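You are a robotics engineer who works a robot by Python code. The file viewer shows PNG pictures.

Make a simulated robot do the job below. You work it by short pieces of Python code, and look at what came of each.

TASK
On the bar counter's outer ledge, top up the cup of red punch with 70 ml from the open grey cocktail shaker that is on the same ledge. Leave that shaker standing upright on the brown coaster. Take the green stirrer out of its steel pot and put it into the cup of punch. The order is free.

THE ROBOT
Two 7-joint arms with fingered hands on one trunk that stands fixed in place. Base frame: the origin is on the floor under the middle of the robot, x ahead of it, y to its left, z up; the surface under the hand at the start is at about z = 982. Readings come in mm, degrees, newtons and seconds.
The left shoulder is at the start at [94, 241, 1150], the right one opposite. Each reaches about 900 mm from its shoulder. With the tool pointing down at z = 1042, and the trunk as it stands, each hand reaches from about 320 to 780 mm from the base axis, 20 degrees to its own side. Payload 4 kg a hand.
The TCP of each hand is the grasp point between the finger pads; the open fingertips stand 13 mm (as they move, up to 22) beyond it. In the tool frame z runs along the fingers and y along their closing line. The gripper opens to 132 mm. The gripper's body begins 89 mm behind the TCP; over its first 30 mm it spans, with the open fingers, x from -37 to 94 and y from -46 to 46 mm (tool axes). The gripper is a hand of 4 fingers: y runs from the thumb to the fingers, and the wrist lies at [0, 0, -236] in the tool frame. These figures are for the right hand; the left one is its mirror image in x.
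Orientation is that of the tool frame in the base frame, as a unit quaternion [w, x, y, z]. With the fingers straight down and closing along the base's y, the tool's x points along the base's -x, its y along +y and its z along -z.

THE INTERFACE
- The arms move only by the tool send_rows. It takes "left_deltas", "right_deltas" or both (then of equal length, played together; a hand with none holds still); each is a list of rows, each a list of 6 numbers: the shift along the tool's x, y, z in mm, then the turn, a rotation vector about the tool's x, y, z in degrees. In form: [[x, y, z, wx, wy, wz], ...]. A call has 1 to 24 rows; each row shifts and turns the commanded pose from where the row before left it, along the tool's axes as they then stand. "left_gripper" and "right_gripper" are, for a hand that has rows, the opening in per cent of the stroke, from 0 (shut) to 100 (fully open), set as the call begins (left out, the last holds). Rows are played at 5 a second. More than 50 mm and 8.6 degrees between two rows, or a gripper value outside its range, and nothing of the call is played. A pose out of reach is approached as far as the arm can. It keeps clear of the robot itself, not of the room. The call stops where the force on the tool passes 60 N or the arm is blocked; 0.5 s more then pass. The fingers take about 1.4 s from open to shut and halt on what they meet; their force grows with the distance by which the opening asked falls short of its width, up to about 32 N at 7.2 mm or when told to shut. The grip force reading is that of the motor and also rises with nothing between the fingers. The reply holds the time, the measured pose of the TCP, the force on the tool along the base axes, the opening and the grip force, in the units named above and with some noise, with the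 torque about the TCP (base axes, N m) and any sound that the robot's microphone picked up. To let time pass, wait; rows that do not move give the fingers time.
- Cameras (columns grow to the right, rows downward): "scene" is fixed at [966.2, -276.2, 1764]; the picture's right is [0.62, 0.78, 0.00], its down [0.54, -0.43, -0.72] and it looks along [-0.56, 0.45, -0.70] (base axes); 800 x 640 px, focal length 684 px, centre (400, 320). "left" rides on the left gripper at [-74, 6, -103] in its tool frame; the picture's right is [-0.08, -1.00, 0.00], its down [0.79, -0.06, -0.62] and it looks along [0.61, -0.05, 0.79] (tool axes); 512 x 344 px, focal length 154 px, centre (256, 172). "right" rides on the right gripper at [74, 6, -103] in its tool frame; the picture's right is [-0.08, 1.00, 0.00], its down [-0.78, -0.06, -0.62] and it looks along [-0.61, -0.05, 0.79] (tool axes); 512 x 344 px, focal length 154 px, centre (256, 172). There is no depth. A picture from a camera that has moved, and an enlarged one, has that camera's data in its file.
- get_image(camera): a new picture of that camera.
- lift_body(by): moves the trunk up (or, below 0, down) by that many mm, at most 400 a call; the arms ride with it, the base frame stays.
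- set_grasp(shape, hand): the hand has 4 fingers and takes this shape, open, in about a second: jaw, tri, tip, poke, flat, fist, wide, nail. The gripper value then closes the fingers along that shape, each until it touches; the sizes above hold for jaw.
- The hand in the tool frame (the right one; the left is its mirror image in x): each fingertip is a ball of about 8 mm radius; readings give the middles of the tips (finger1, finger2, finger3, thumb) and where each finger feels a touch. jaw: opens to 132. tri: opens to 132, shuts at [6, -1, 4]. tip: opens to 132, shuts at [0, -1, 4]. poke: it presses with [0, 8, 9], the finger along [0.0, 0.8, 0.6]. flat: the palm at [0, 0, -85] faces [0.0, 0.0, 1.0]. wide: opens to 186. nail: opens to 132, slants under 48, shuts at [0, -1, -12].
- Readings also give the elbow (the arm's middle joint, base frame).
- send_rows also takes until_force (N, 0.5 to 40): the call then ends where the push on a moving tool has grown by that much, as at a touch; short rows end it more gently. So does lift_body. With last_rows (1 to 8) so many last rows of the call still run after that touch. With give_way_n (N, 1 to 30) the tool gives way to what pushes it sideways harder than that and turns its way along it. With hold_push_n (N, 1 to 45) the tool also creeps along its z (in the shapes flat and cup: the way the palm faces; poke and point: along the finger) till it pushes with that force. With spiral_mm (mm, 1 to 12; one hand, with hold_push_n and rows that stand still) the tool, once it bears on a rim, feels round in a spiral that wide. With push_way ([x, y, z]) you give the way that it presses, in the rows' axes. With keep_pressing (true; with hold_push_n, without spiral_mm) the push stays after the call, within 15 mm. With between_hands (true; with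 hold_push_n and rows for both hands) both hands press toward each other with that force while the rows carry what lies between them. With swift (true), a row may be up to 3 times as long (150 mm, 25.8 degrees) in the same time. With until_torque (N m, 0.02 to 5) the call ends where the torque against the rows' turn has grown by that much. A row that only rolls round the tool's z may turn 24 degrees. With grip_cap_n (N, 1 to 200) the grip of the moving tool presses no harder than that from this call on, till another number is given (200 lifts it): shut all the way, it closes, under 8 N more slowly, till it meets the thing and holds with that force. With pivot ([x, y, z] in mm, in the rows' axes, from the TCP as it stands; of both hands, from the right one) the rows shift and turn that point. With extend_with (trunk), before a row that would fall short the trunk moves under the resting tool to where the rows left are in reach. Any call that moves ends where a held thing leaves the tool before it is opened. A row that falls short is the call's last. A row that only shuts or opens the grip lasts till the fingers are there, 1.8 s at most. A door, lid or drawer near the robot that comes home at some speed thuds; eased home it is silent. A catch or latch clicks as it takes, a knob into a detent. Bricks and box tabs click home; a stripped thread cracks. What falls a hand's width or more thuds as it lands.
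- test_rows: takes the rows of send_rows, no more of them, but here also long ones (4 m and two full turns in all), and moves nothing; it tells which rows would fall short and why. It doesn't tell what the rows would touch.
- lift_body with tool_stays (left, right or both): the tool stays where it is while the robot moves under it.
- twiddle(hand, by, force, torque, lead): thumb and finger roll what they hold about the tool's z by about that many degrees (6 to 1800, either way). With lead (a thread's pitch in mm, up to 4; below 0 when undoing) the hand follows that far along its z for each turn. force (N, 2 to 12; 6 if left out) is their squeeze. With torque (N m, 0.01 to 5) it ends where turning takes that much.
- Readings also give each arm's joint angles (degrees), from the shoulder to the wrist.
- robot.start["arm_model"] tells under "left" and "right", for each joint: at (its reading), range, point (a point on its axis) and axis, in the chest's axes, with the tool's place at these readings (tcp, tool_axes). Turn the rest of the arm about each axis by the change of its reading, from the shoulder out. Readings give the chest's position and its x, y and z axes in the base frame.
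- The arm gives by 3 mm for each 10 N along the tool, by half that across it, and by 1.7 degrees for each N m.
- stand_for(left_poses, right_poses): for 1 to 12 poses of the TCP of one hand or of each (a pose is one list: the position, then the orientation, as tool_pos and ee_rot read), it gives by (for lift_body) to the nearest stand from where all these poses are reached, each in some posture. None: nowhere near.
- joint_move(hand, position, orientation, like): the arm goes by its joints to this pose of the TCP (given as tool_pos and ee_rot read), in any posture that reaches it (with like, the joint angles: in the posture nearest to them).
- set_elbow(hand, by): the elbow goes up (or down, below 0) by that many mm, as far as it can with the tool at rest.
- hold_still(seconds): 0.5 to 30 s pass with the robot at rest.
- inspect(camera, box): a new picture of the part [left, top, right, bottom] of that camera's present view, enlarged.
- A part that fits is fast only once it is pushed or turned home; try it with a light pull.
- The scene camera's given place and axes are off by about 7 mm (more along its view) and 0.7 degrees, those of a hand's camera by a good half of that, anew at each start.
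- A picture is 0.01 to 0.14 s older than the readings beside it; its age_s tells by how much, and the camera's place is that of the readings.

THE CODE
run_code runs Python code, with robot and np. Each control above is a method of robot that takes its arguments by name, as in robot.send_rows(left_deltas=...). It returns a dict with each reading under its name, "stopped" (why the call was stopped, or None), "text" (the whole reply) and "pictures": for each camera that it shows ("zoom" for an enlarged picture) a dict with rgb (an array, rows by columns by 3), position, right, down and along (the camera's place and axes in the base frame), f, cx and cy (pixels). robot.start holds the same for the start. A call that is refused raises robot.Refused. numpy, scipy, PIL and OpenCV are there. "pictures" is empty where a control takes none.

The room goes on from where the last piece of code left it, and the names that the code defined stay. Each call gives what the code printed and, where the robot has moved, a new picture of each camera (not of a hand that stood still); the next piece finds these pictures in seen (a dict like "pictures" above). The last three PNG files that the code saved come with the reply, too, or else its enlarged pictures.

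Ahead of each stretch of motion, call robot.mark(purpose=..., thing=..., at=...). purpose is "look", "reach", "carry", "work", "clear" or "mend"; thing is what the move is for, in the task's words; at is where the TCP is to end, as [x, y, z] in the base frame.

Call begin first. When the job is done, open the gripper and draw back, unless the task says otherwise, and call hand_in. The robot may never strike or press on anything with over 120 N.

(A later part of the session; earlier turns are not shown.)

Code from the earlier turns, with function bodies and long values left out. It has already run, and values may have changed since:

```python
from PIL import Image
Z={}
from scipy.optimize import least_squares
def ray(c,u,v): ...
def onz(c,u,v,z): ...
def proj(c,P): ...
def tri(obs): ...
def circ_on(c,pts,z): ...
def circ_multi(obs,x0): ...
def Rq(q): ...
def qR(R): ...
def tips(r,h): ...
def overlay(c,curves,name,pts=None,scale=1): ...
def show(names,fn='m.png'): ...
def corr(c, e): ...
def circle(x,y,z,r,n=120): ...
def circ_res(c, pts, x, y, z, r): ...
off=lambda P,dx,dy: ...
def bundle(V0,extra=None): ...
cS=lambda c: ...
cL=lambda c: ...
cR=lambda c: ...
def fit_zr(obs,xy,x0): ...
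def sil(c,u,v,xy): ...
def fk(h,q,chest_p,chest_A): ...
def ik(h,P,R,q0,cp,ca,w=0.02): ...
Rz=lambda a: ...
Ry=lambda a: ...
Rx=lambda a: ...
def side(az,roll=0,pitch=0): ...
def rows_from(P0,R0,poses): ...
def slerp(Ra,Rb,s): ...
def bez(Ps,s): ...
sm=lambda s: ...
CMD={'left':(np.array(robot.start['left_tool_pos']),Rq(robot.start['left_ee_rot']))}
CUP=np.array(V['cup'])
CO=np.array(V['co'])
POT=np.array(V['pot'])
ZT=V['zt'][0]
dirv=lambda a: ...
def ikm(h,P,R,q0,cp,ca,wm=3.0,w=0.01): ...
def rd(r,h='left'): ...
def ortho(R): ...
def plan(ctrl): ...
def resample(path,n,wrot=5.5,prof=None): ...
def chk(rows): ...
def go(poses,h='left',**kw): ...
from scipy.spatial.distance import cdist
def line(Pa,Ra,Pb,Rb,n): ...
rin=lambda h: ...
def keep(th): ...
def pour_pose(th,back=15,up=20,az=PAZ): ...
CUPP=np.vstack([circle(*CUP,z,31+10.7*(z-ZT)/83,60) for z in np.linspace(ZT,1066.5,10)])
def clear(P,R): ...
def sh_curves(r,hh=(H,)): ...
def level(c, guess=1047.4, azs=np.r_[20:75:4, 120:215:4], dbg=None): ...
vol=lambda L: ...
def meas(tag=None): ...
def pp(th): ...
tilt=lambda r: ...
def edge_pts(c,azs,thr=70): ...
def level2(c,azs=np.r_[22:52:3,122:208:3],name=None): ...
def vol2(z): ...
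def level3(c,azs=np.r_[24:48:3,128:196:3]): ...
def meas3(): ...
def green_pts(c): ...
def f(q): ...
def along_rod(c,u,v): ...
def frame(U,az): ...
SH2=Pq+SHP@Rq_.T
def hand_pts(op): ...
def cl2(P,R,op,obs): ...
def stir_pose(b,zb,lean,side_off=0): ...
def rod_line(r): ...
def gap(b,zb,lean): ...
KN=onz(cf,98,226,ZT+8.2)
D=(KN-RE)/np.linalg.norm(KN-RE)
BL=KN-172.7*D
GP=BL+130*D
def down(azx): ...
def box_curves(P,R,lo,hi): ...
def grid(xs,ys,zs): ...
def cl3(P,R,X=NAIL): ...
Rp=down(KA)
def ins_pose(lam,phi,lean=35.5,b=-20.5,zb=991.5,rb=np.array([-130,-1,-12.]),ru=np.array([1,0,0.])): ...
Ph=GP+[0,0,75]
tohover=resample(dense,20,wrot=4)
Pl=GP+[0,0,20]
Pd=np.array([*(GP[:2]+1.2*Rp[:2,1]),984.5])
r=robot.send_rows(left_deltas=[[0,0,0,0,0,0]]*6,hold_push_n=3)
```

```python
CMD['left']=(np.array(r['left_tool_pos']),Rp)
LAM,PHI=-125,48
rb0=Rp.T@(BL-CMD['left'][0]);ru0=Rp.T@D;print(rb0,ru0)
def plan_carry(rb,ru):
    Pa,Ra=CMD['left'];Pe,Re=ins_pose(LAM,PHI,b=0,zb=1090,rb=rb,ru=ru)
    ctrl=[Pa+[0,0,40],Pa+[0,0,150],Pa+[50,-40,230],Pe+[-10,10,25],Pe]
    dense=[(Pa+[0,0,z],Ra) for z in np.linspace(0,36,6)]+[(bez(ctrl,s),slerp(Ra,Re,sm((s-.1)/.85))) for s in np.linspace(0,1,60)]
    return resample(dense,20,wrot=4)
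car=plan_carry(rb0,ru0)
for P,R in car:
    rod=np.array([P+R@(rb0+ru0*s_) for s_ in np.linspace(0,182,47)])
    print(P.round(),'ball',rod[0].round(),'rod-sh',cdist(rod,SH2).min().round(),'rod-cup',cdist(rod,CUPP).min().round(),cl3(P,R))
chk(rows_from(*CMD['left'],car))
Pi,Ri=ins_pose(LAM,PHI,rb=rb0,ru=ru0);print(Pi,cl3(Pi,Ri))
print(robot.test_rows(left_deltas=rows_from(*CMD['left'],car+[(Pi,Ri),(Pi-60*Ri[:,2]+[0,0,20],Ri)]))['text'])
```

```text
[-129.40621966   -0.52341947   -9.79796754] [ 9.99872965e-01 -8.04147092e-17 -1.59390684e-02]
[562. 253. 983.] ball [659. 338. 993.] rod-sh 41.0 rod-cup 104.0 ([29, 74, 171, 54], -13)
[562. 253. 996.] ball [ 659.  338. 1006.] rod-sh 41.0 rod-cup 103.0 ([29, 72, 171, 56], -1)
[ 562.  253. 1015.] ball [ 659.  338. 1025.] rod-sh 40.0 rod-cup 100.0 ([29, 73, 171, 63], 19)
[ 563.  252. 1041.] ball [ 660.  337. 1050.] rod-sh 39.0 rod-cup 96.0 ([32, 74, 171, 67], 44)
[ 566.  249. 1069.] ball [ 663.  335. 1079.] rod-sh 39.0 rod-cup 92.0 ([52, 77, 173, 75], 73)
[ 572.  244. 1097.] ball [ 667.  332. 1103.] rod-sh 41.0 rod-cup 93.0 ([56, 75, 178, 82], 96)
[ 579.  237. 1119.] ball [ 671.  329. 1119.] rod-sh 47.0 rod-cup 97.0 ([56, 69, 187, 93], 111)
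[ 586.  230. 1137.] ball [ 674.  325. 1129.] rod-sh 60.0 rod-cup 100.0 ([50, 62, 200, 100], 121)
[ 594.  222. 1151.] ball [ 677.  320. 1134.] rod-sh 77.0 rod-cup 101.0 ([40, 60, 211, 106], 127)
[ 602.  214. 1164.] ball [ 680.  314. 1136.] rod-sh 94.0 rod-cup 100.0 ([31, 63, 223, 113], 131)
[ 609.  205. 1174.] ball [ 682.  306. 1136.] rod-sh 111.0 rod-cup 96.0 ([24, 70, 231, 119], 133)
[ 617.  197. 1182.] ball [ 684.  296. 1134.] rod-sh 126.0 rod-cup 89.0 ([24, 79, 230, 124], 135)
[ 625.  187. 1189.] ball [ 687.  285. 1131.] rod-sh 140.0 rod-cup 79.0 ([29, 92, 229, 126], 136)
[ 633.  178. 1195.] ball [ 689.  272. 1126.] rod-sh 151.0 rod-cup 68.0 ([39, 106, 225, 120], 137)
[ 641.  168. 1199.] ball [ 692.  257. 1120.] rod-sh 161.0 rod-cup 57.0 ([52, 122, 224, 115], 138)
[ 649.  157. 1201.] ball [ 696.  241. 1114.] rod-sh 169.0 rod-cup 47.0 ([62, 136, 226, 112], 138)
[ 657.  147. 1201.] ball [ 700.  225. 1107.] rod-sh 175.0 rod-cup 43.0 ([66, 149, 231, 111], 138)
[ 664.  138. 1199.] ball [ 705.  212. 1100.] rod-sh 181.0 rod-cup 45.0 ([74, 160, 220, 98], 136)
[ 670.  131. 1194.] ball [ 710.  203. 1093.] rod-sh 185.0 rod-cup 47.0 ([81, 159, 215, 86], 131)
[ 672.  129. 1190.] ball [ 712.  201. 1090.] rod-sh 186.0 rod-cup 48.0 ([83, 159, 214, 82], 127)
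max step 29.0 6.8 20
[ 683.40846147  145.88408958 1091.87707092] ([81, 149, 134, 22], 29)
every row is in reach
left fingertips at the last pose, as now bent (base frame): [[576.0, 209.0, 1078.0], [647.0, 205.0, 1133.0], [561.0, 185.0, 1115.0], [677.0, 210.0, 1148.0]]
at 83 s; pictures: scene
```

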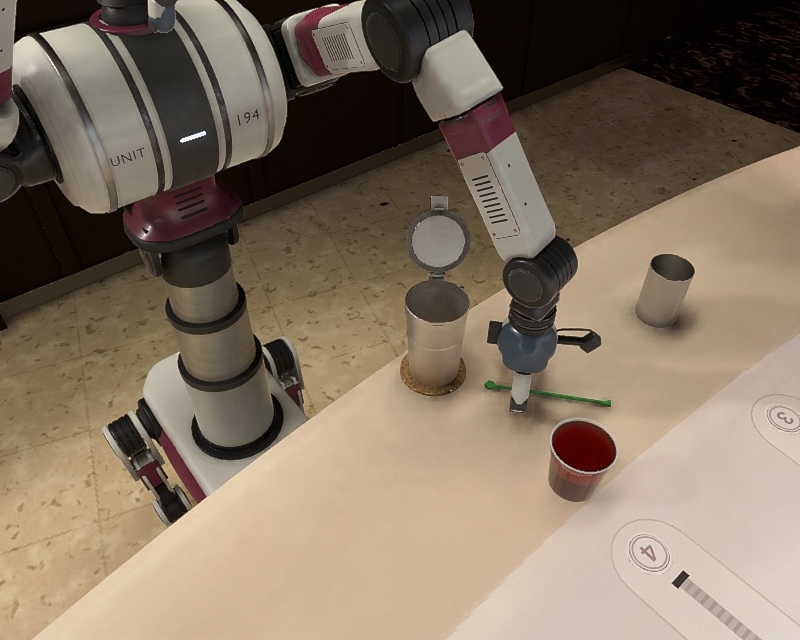

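```python
def plan_carry(rb,ru):
    Pa,Ra=CMD['left'];Pe,Re=ins_pose(LAM,PHI,b=0,zb=1090,rb=rb,ru=ru)
    ctrl=[Pa+[0,0,30],Pa+[15,0,150],Pa+[75,-35,230],Pe+[-5,10,25],Pe]
    dense=[(Pa+[0,0,z],Ra) for z in np.linspace(0,26,6)]+[(bez(ctrl,s),slerp(Ra,Re,sm((s-.1)/.85))) for s in np.linspace(0,1,60)]
    return resample(dense,20,wrot=4)
car=plan_carry(rb0,ru0);print(min(min(cl3(P,R)[0]) for P,R in car))
def pinch(r):
    T=r.get('left_touch');F=np.array(r['left_fingertips'])
    print('touch',T,'tips',F[[1,3]].tolist(),'opening',r['left_opening'],'force',r['left_gripper_force'])
    if not T: return None
    T=[t for t in T if t is not None and abs(t[1])<15]
    return np.mean([t[2] for t in T])-F[[1,3],2].mean() if len(T)>=2 else None
robot.mark(purpose='mend',thing='green stirrer',at=[float(x) for x in car[-1][0]])
r=robot.send_rows(left_deltas=[[0,0,0,0,0,0]],left_gripper=0,grip_cap_n=3.5);dl=pinch(r);print(r['t'],r['left_tool_pos'],dl)
if dl is not None and abs(dl)<1.8:
    r=go(car);print(r['t'],r['stopped'],pinch(r))
    Z['s_in']=robot.inspect(camera='scene',box=[480,300,690,468])['pictures']['zoom']
    Z['l_in']=robot.inspect(camera='left',box=[130,0,390,230])['pictures']['zoom']
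    RB,RU=rb0,ru0
    overlay(cS(Z['s_in']),[rod_line(r),circle(*CUP,1065.5,40.5)],'a.png')
    overlay(cL(Z['l_in']),[rod_line(r),circle(*CUP,1065.5,40.5)],'b.png',scale=2)
else:
    robot.inspect(camera='left',box=[205,135,315,215])
```

```text
29
touch [None, [0.1, 2.6, -7.4], None, [-0.6, -5.6, -8.0]] tips [[-0.5, 7.2, -10.0], [1.0, -10.1, -13.1]] opening 1.1 force 3.5
84.1 [562.0, 252.8, 979.1] 3.8500000000000005
at 84 s; pictures: scene, left, 140_zoom.png
```

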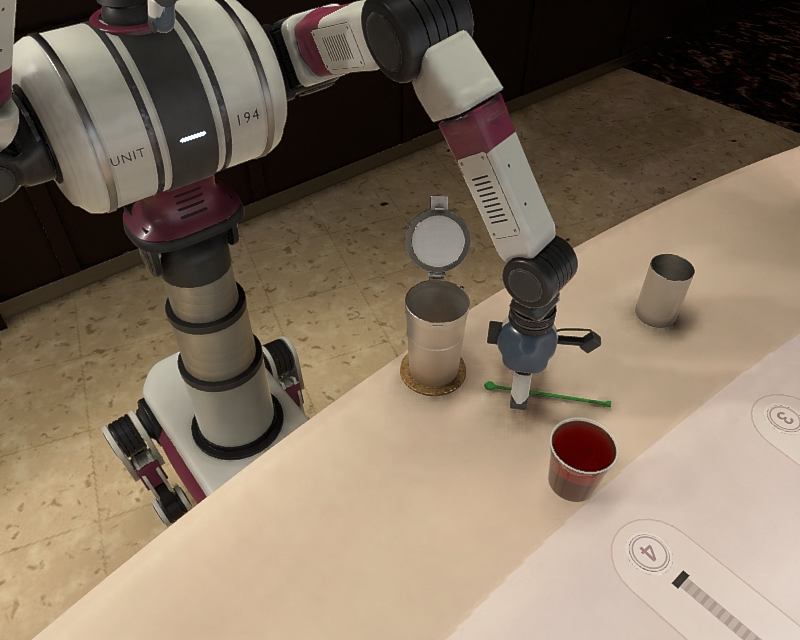

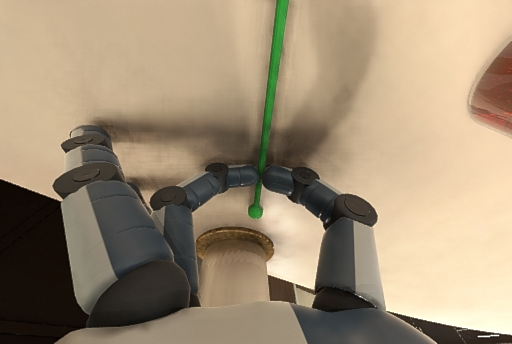

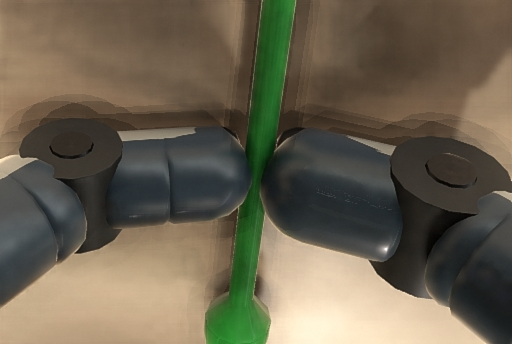

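```python
Pa,Ra=CMD['left']
r=go([(Pa+[0,0,4],Ra),(Pa+[0,0,10],Ra)]);dl=pinch(r);print(r['t'],r['left_tool_pos'],dl)
if dl is not None and abs(dl)<1.8:
    car=plan_carry(rb0,ru0)
    r=go(car);print(r['t'],r['stopped'],pinch(r))
    Z['s_in']=robot.inspect(camera='scene',box=[480,300,690,468])['pictures']['zoom']
    Z['l_in']=robot.inspect(camera='left',box=[130,0,390,230])['pictures']['zoom']
    RB,RU=rb0,ru0
    overlay(cS(Z['s_in']),[rod_line(r),circle(*CUP,1065.5,40.5)],'a.png')
    overlay(cL(Z['l_in']),[rod_line(r),circle(*CUP,1065.5,40.5)],'b.png',scale=2)
else:
    Z['n4']=robot.inspect(camera='left',box=[205,135,315,225])['pictures']['zoom']
    Z['n5']=robot.inspect(camera='scene',box=[470,340,630,468])['pictures']['zoom']
```

```text
max step 6.0 0.0 2
touch [None, [0.1, 1.5, -9.8], None, [0.6, -3.8, -10.8]] tips [[-0.3, 7.5, -10.7], [0.2, -12.4, -12.5]] opening 1.6 force 2.9
85.0 [561.1, 253.8, 988.7] 1.299999999999999
max step 28.7 6.8 20
touch [None, [-0.1, 1.2, -9.5], None, [-0.5, -4.4, -9.7]] tips [[-0.3, 7.5, -10.7], [0.2, -12.4, -12.5]] opening 1.1 force 3.5
89.5 None 2.0
at 89 s; pictures: scene, left, a.png, b.png
```

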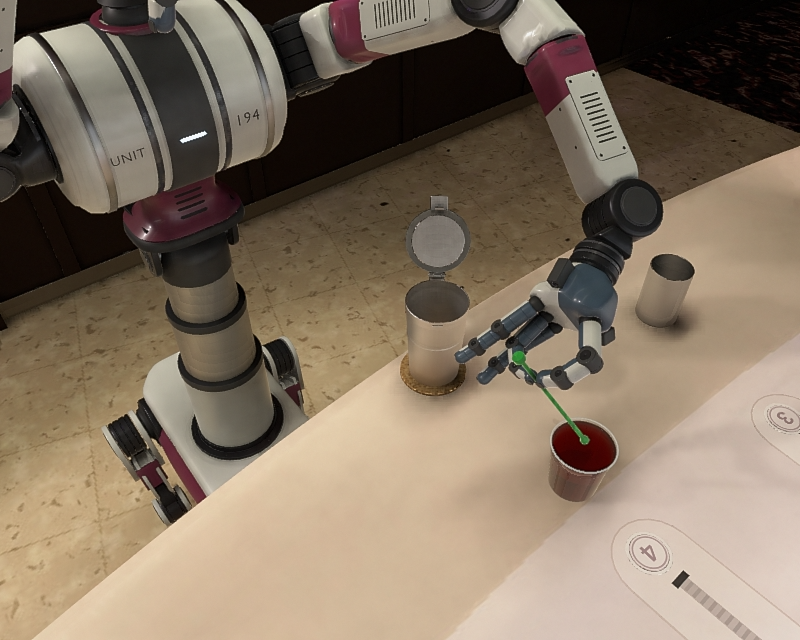

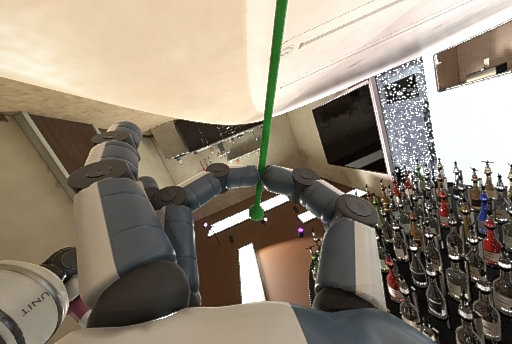

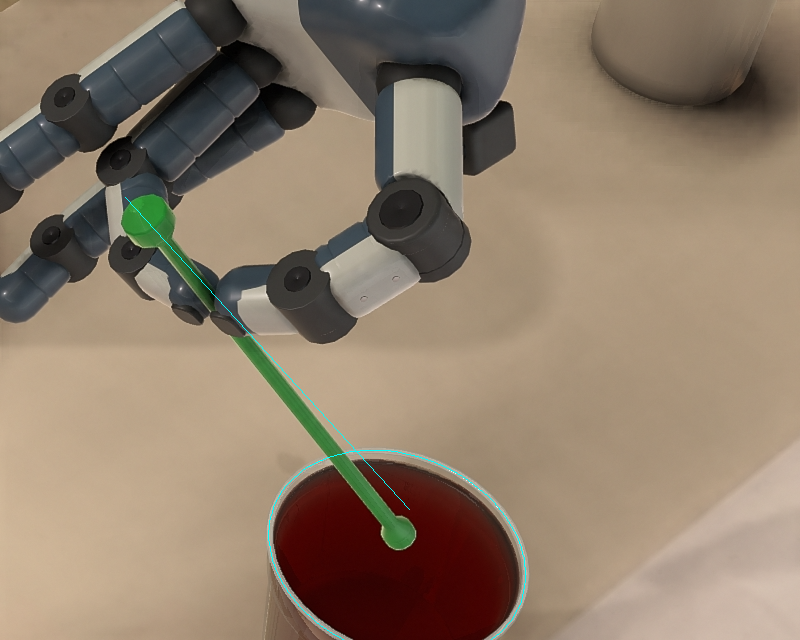

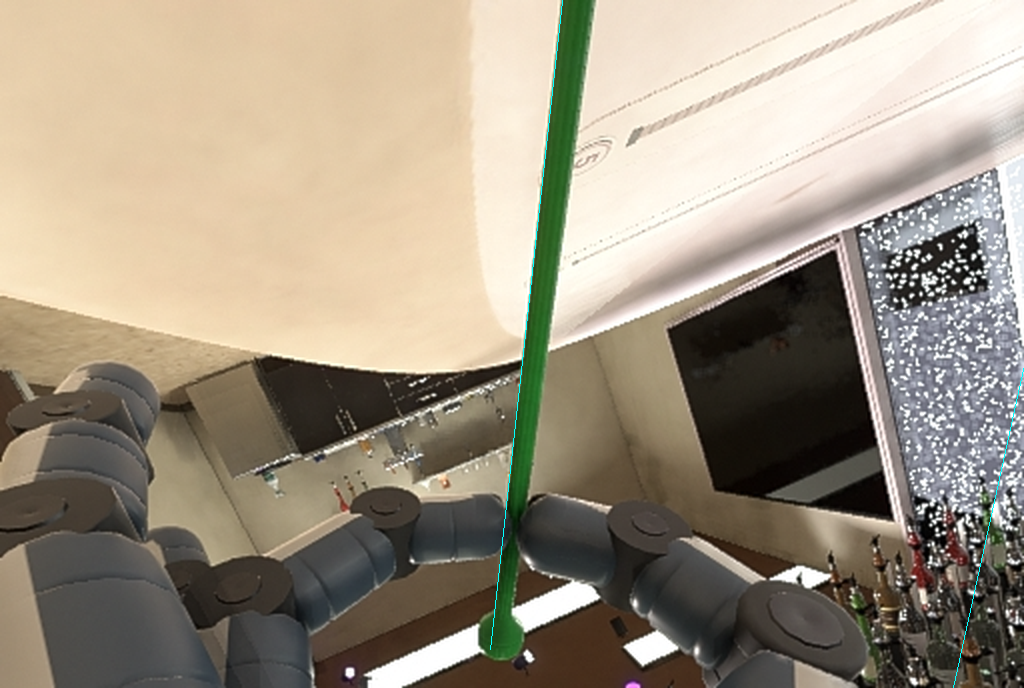

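```python
Pm,Rm=np.array(r['left_tool_pos']),Rq(r['left_ee_rot'])
cs,cl_=cS(Z['s_in']),cL(Z['l_in'])
def f(x):
    b,k=x[:3],x[3:];o=list((proj(cs,b)[0]-(398,533))/3)+list((proj(cs,k)[0]-(149,221))/3)+list((proj(cl_,k)[0]-(501/2,636/2))/1.5)
    for u,v in[(578,5),(547,250),(524,450)]:
        p,d=ray(cl_,u/2,v/2);n=np.cross(d,k-b);o.append((b-p)@n/np.linalg.norm(n))
    return o+[np.linalg.norm(k-b)-172.7]
s=least_squares(f,np.r_[Pm+Rm@rb0,Pm+Rm@(rb0+172.7*ru0)]);b_,k_=s.x[:3],s.x[3:]
RB=Rm.T@(b_-Pm);RU=Rm.T@(k_-b_)/np.linalg.norm(k_-b_);print(b_,k_,np.round(s.fun,1),RB,RU,'at pinch',RB-RU*RB[0]/RU[0])
Pa,Ra=CMD['left']
Pf,Rf=ins_pose(LAM,PHI,lean=35,b=-20,zb=991.5,rb=RB,ru=RU);P1,_=ins_pose(LAM,PHI,lean=35,b=-6,zb=1055,rb=RB,ru=RU)
ins=resample([(bez([Pa,P1,Pf],u),slerp(Ra,Rf,sm(u/.7))) for u in np.linspace(0,1,40)],11)
worst=[]
for P,R in ins:
    bb=P+R@RB;u_=R@RU;x=bb+u_*(1066-bb[2])/u_[2];worst.append((np.linalg.norm(bb[:2]-CUP),np.linalg.norm(x[:2]-CUP)))
worst=np.array(worst).max(0);cc=cl3(Pf,Rf);print(worst,Pf,cc)
if np.abs(s.fun).max()<2.5 and worst[0]<22 and worst[1]<34 and min(cc[0])>12 and cc[1]>15:
    robot.mark(purpose='carry',thing='green stirrer',at=[float(x) for x in Pf])
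    r=go(ins);rd(r);print(pinch(r))
    Z['s_in2']=robot.inspect(camera='scene',box=[480,360,670,512])['pictures']['zoom']
    overlay(cS(Z['s_in2']),[rod_line(r),circle(*CUP,1065.5,40.5)],'a.png')
```

```text
[ 715.88270611  190.22134077 1089.15304702] [ 655.56196665  115.71297389 1232.72719284] [ 0.1  0.  -0.3 -1.2  0.6 -1.3  0.2 -0.1 -0.  -0.1] [-1.25824266e+02 -3.03854437e+00 -4.94250200e-02] [ 0.99764628 -0.00396711 -0.06845556] at pinch [ 0.         -3.53888106 -8.68311753]
[20.        32.1654616] [ 681.20310111  150.39515    1089.48115384] ([78, 145, 138, 19], 27)
max step 12.0 0.7 11
t 91.9 stopped None
  tool_pos [680.5, 150.1, 1089.5]
  ee_rot [-0.184, -0.556, 0.639, -0.499]
  wrist_force [0.5, -0.1, 1.3]
  moment [0.01, -0.01, -0.03]
  opening 0.9
  gripper_force 4.0
  joint angles [109.9, 22.9, 16.0, 69.0, 56.6, -52.2, 114.0]
  elbow [360.1, 368.3, 1389.9]
  chest [30.2, 0.0, 1313.0] [[1.0, 0.0, -0.0005], [0.0, 1.0, 0.0], [0.0005, 0.0, 1.0]]
touch [None, [-0.4, 0.2, -8.9], None, [0.8, -4.8, -9.6]] tips [[0.1, 5.7, -11.1], [0.2, -12.4, -12.5]] opening 0.9 force 4.0
2.5500000000000007
at 92 s; pictures: scene, left, a.png
```

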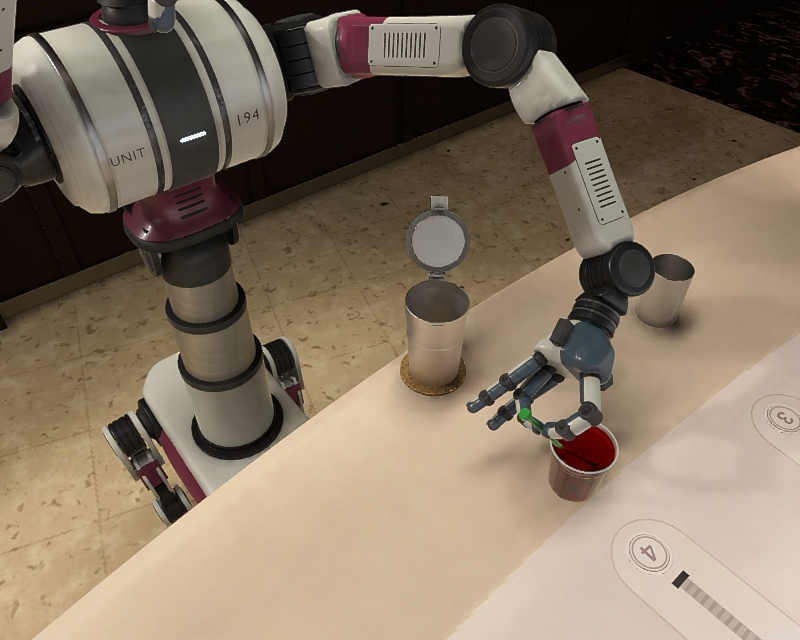

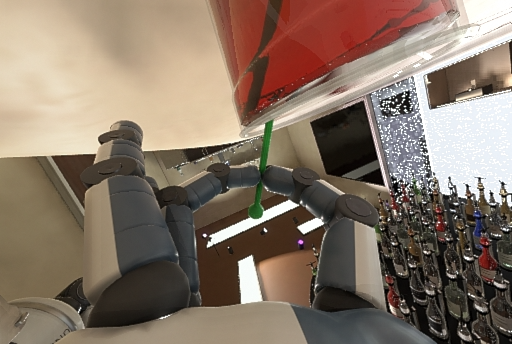

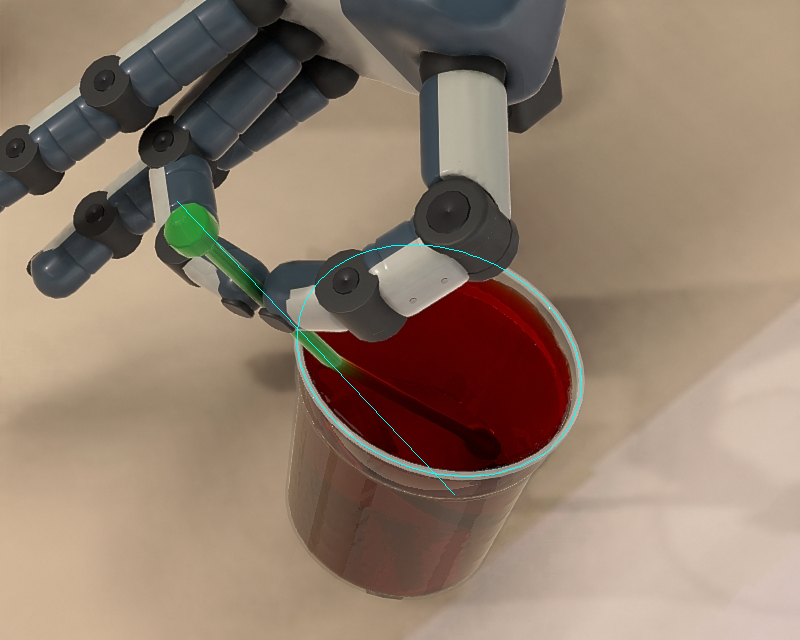

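```python
Pa,Ra=CMD['left'];Pend=Pa-110*Ra[:,2]+[15,15,85]
ret=resample([(bez([Pa,Pa-70*Ra[:,2]+[0,0,8],Pend],u),Ra) for u in np.linspace(0,1,30)],11)
print([cl3(P,R) for P,R in ret]);print(robot.test_rows(left_deltas=rows_from(Pa,Ra,ret))['text'])
if min(min(cl3(P,R)[0]) for P,R in ret)>15:
    robot.mark(purpose='clear',thing='green stirrer',at=[float(x) for x in Pend])
    r=robot.send_rows(left_deltas=[[0,0,0,0,0,0]],left_gripper=30);pinch(r)
    if r['left_opening']>25 and not any(r.get('left_touch') or []):
        r=go(ret);rd(r)
Z['end_cup']=robot.inspect(camera='scene',box=[490,385,660,521])['pictures']['zoom']
```

```text
[([75, 144, 136, 20], 29), ([68, 142, 133, 25], 37), ([60, 142, 133, 35], 49), ([55, 140, 136, 48], 63), ([52, 131, 144, 63], 78), ([54, 124, 151, 78], 94), ([61, 121, 146, 86], 110), ([68, 119, 144, 97], 127), ([79, 120, 146, 109], 143), ([88, 123, 150, 119], 156), ([92, 124, 151, 123], 160)]
every row is in reach
left fingertips at the last pose, as now bent (base frame): [[587.0, 262.0, 1167.0], [651.0, 266.0, 1225.0], [569.0, 239.0, 1202.0], [667.0, 270.0, 1233.0]]
touch None tips [[-0.2, 27.0, -11.0], [0.2, -29.8, -13.2]] opening 38.1 force 0.1
max step 19.9 0.0 11
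t 96.6 stopped None
  tool_pos [660.8, 258.1, 1222.8]
  ee_rot [-0.184, -0.557, 0.638, -0.499]
  wrist_force [0.2, 0.2, 0.1]
  moment [0.0, 0.02, 0.03]
  opening 38.4
  gripper_force 0.0
  joint angles [127.5, 30.0, 5.3, 69.6, 47.4, -65.3, 126.0]
  elbow [307.1, 413.5, 1472.1]
  chest [30.3, 0.1, 1312.9] [[1.0, 0.0, -0.0006], [0.0, 1.0, -0.0001], [0.0006, 0.0001, 1.0]]
at 97 s; pictures: scene, left, 153_zoom.png
```

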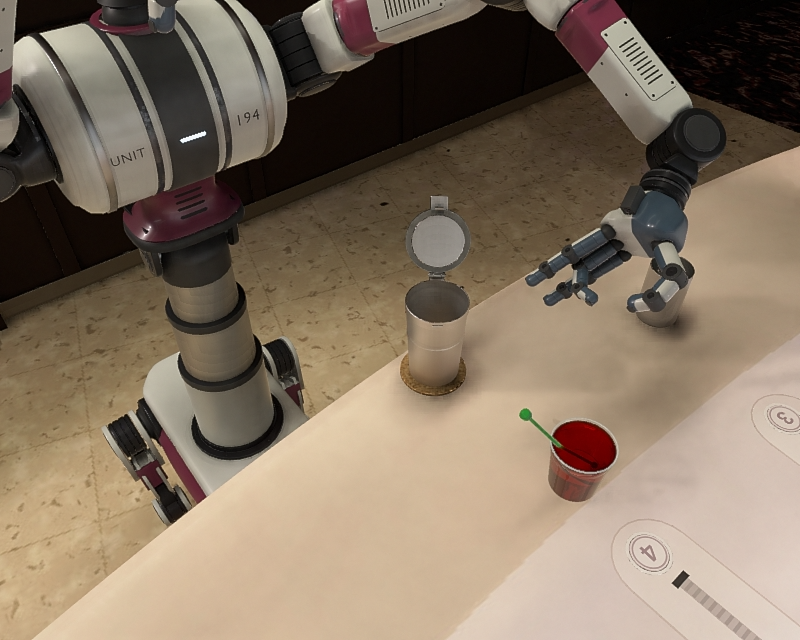

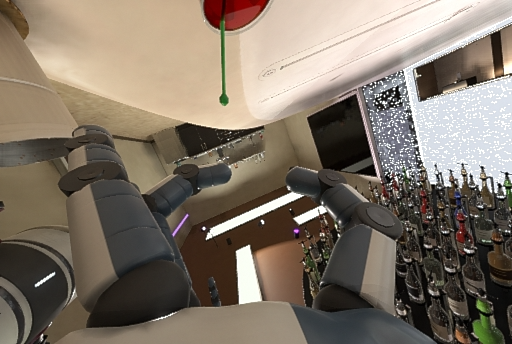

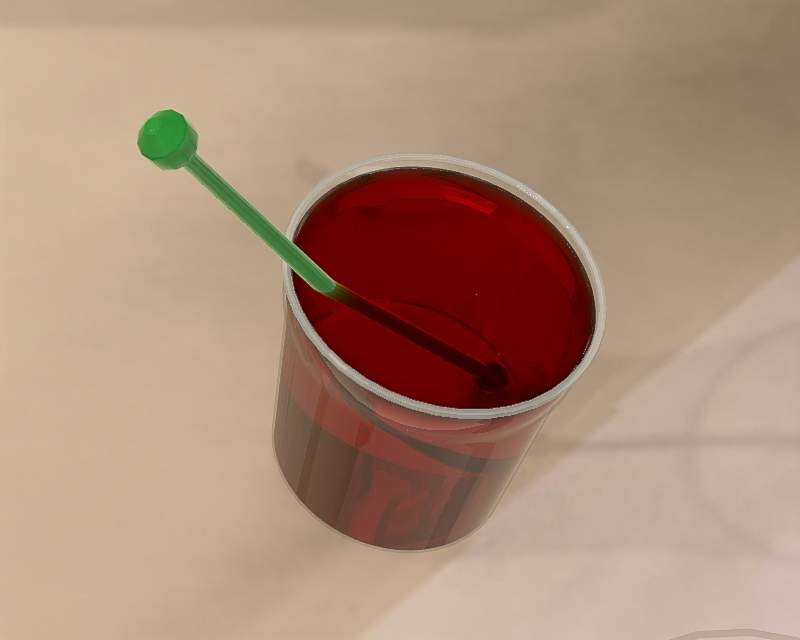

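```python
def knob_px():
    c=robot.inspect(camera='scene',box=[490,385,660,521])['pictures']['zoom'];g=green_pts(c);g=g[(g[:,0]<200)&(g[:,1]<175)];return g.mean(0).round(1)
k0=knob_px();r=robot.hold_still(seconds=5);k1=knob_px();print(k0,k1)
c,v=meas3()
Z['e1']=robot.inspect(camera='scene',box=[350,240,520,410])['pictures']['zoom']
overlay(cS(Z['e1']),[circle(*CO,987.9,49.6),circle(*CO,987.9+138.5,43.5)],'a.png')
Z['e2']=robot.inspect(camera='right',box=[295,45,340,100])['pictures']['zoom']
Image.fromarray(Z['e2']['rgb']).resize((1024,688),Image.LANCZOS).save('b.png')
Z['e3']=robot.inspect(camera='scene',box=[470,240,760,520])['pictures']['zoom']
overlay(cS(Z['e3']),[circle(*POT,ZT,32.2),circle(*CUP,1065.5,40.5)],'c.png')
```

```text
[168.9 140.7] [169.  140.9]
z 1062.17 ml 73.0
at 102 s; pictures: scene, a.png, b.png, c.png
```

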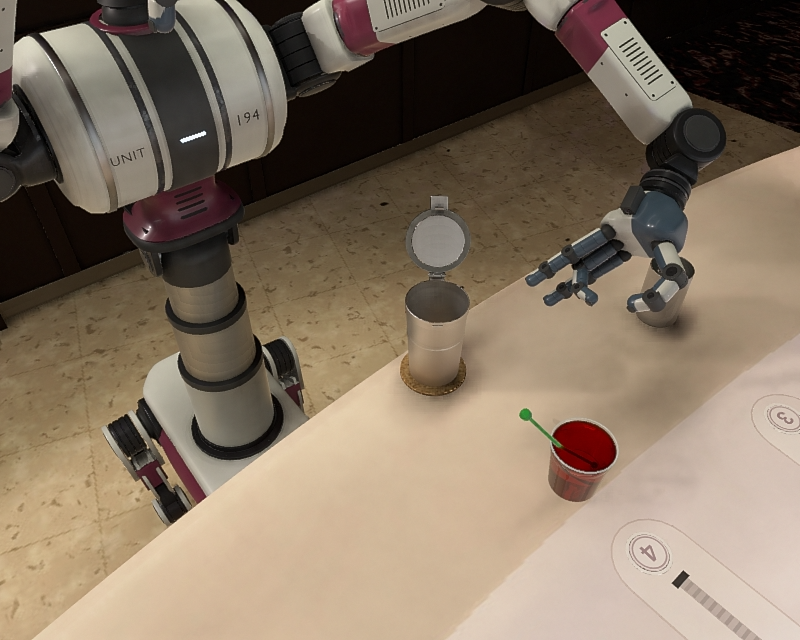

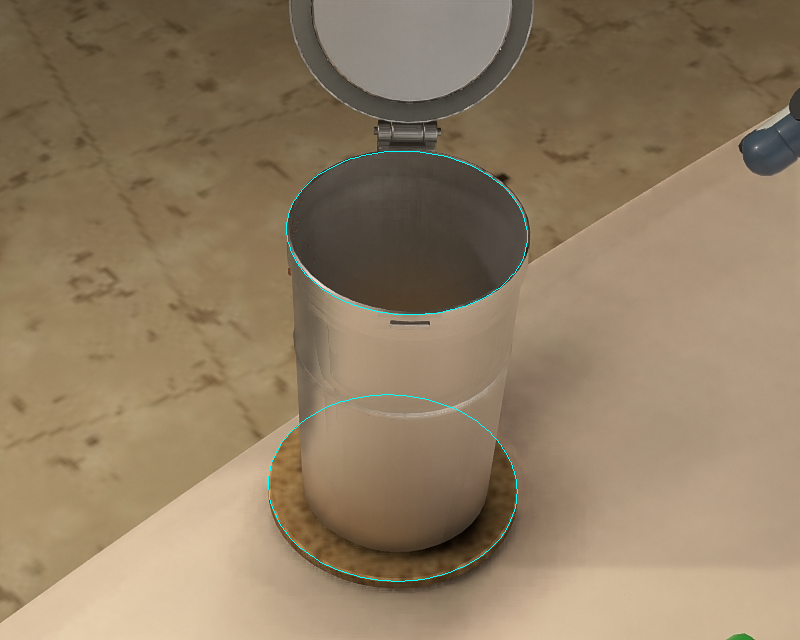

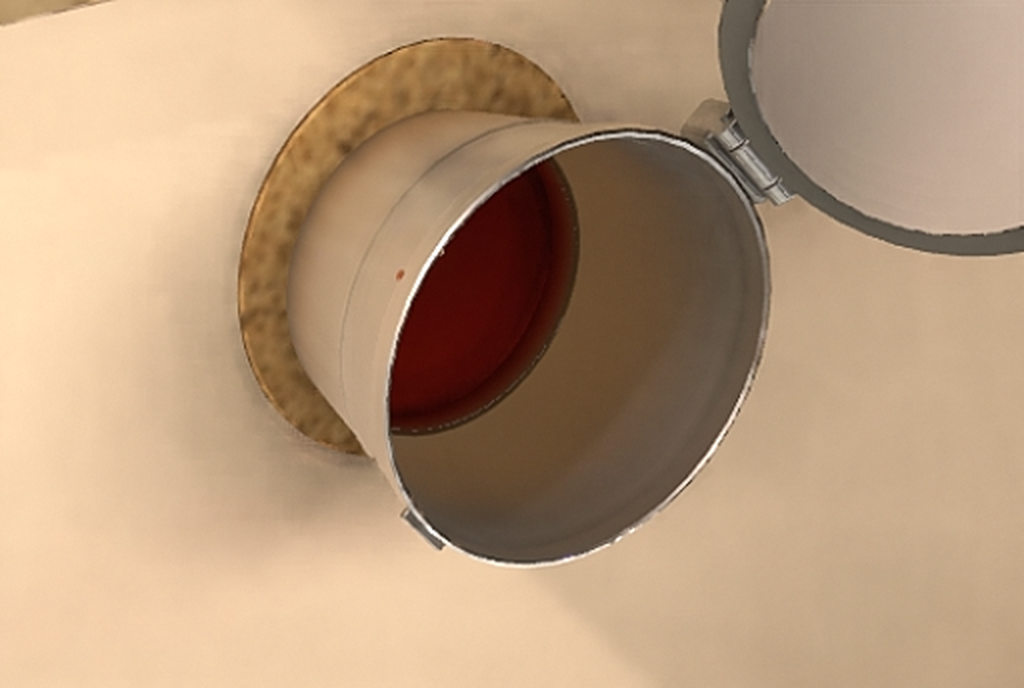

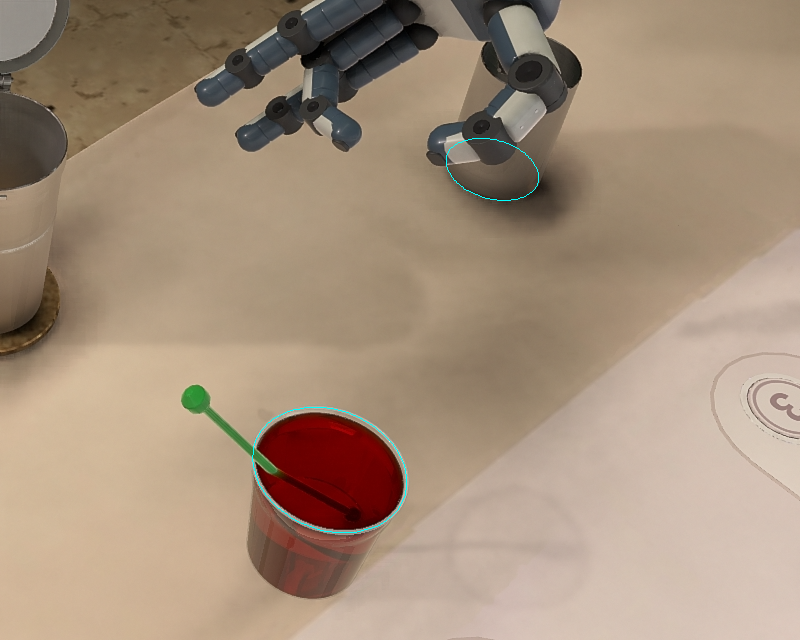

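```python
c=cR(Z['e2']);lq=np.array([(553,160),(573,198),(578,240),(566,298),(535,360),(490,408),(440,431),(395,433)])/2
rm=np.array([(389,400),(410,300),(470,208),(550,151),(635,131),(705,155),(755,215),(769,290),(750,385),(695,475),(610,544),(525,565),(450,545),(405,490)])/2
s=least_squares(lambda q:np.r_[circ_res(c,lq,q[0],q[1],q[2],q[3]),circ_res(c,rm,q[0],q[1],1126.4,q[4])],[452,181,1015,36.5,43.5]);print(s.x-[0,0,987.9,0,0],s.fun.round(1))
for r_at46 in (37.15,37.7,38.2):
    t=least_squares(lambda q:circ_res(c,lq,s.x[0],s.x[1],q[0],r_at46-0.057*(46-(q[0]-987.9))),[1015]);hn=t.x[0]-987.9
    print(r_at46,round(hn,1),'ml out',round(np.pi*(r_at46-0.057*(46-hn)/2)**2*(46-hn)/1000,1))
```

```text
[452.51709347 181.29769183  25.36103147  36.87122954  43.47898065] [-0.   0.5  0.4 -0.4 -0.4  0.2 -0.1 -0.4 -0.5  0.2  0.4  0.   0.1 -0.6
 -0.2 -0.1  0.1 -0.   0.3  0.2  0.4 -0.2]
37.15 27.9 ml out 76.1
37.7 26.4 ml out 85.1
38.2 24.9 ml out 93.6
at 102 s; pictures: none, as the robot has not moved
```

Request:
hand_in()

```text
Handed in.
```

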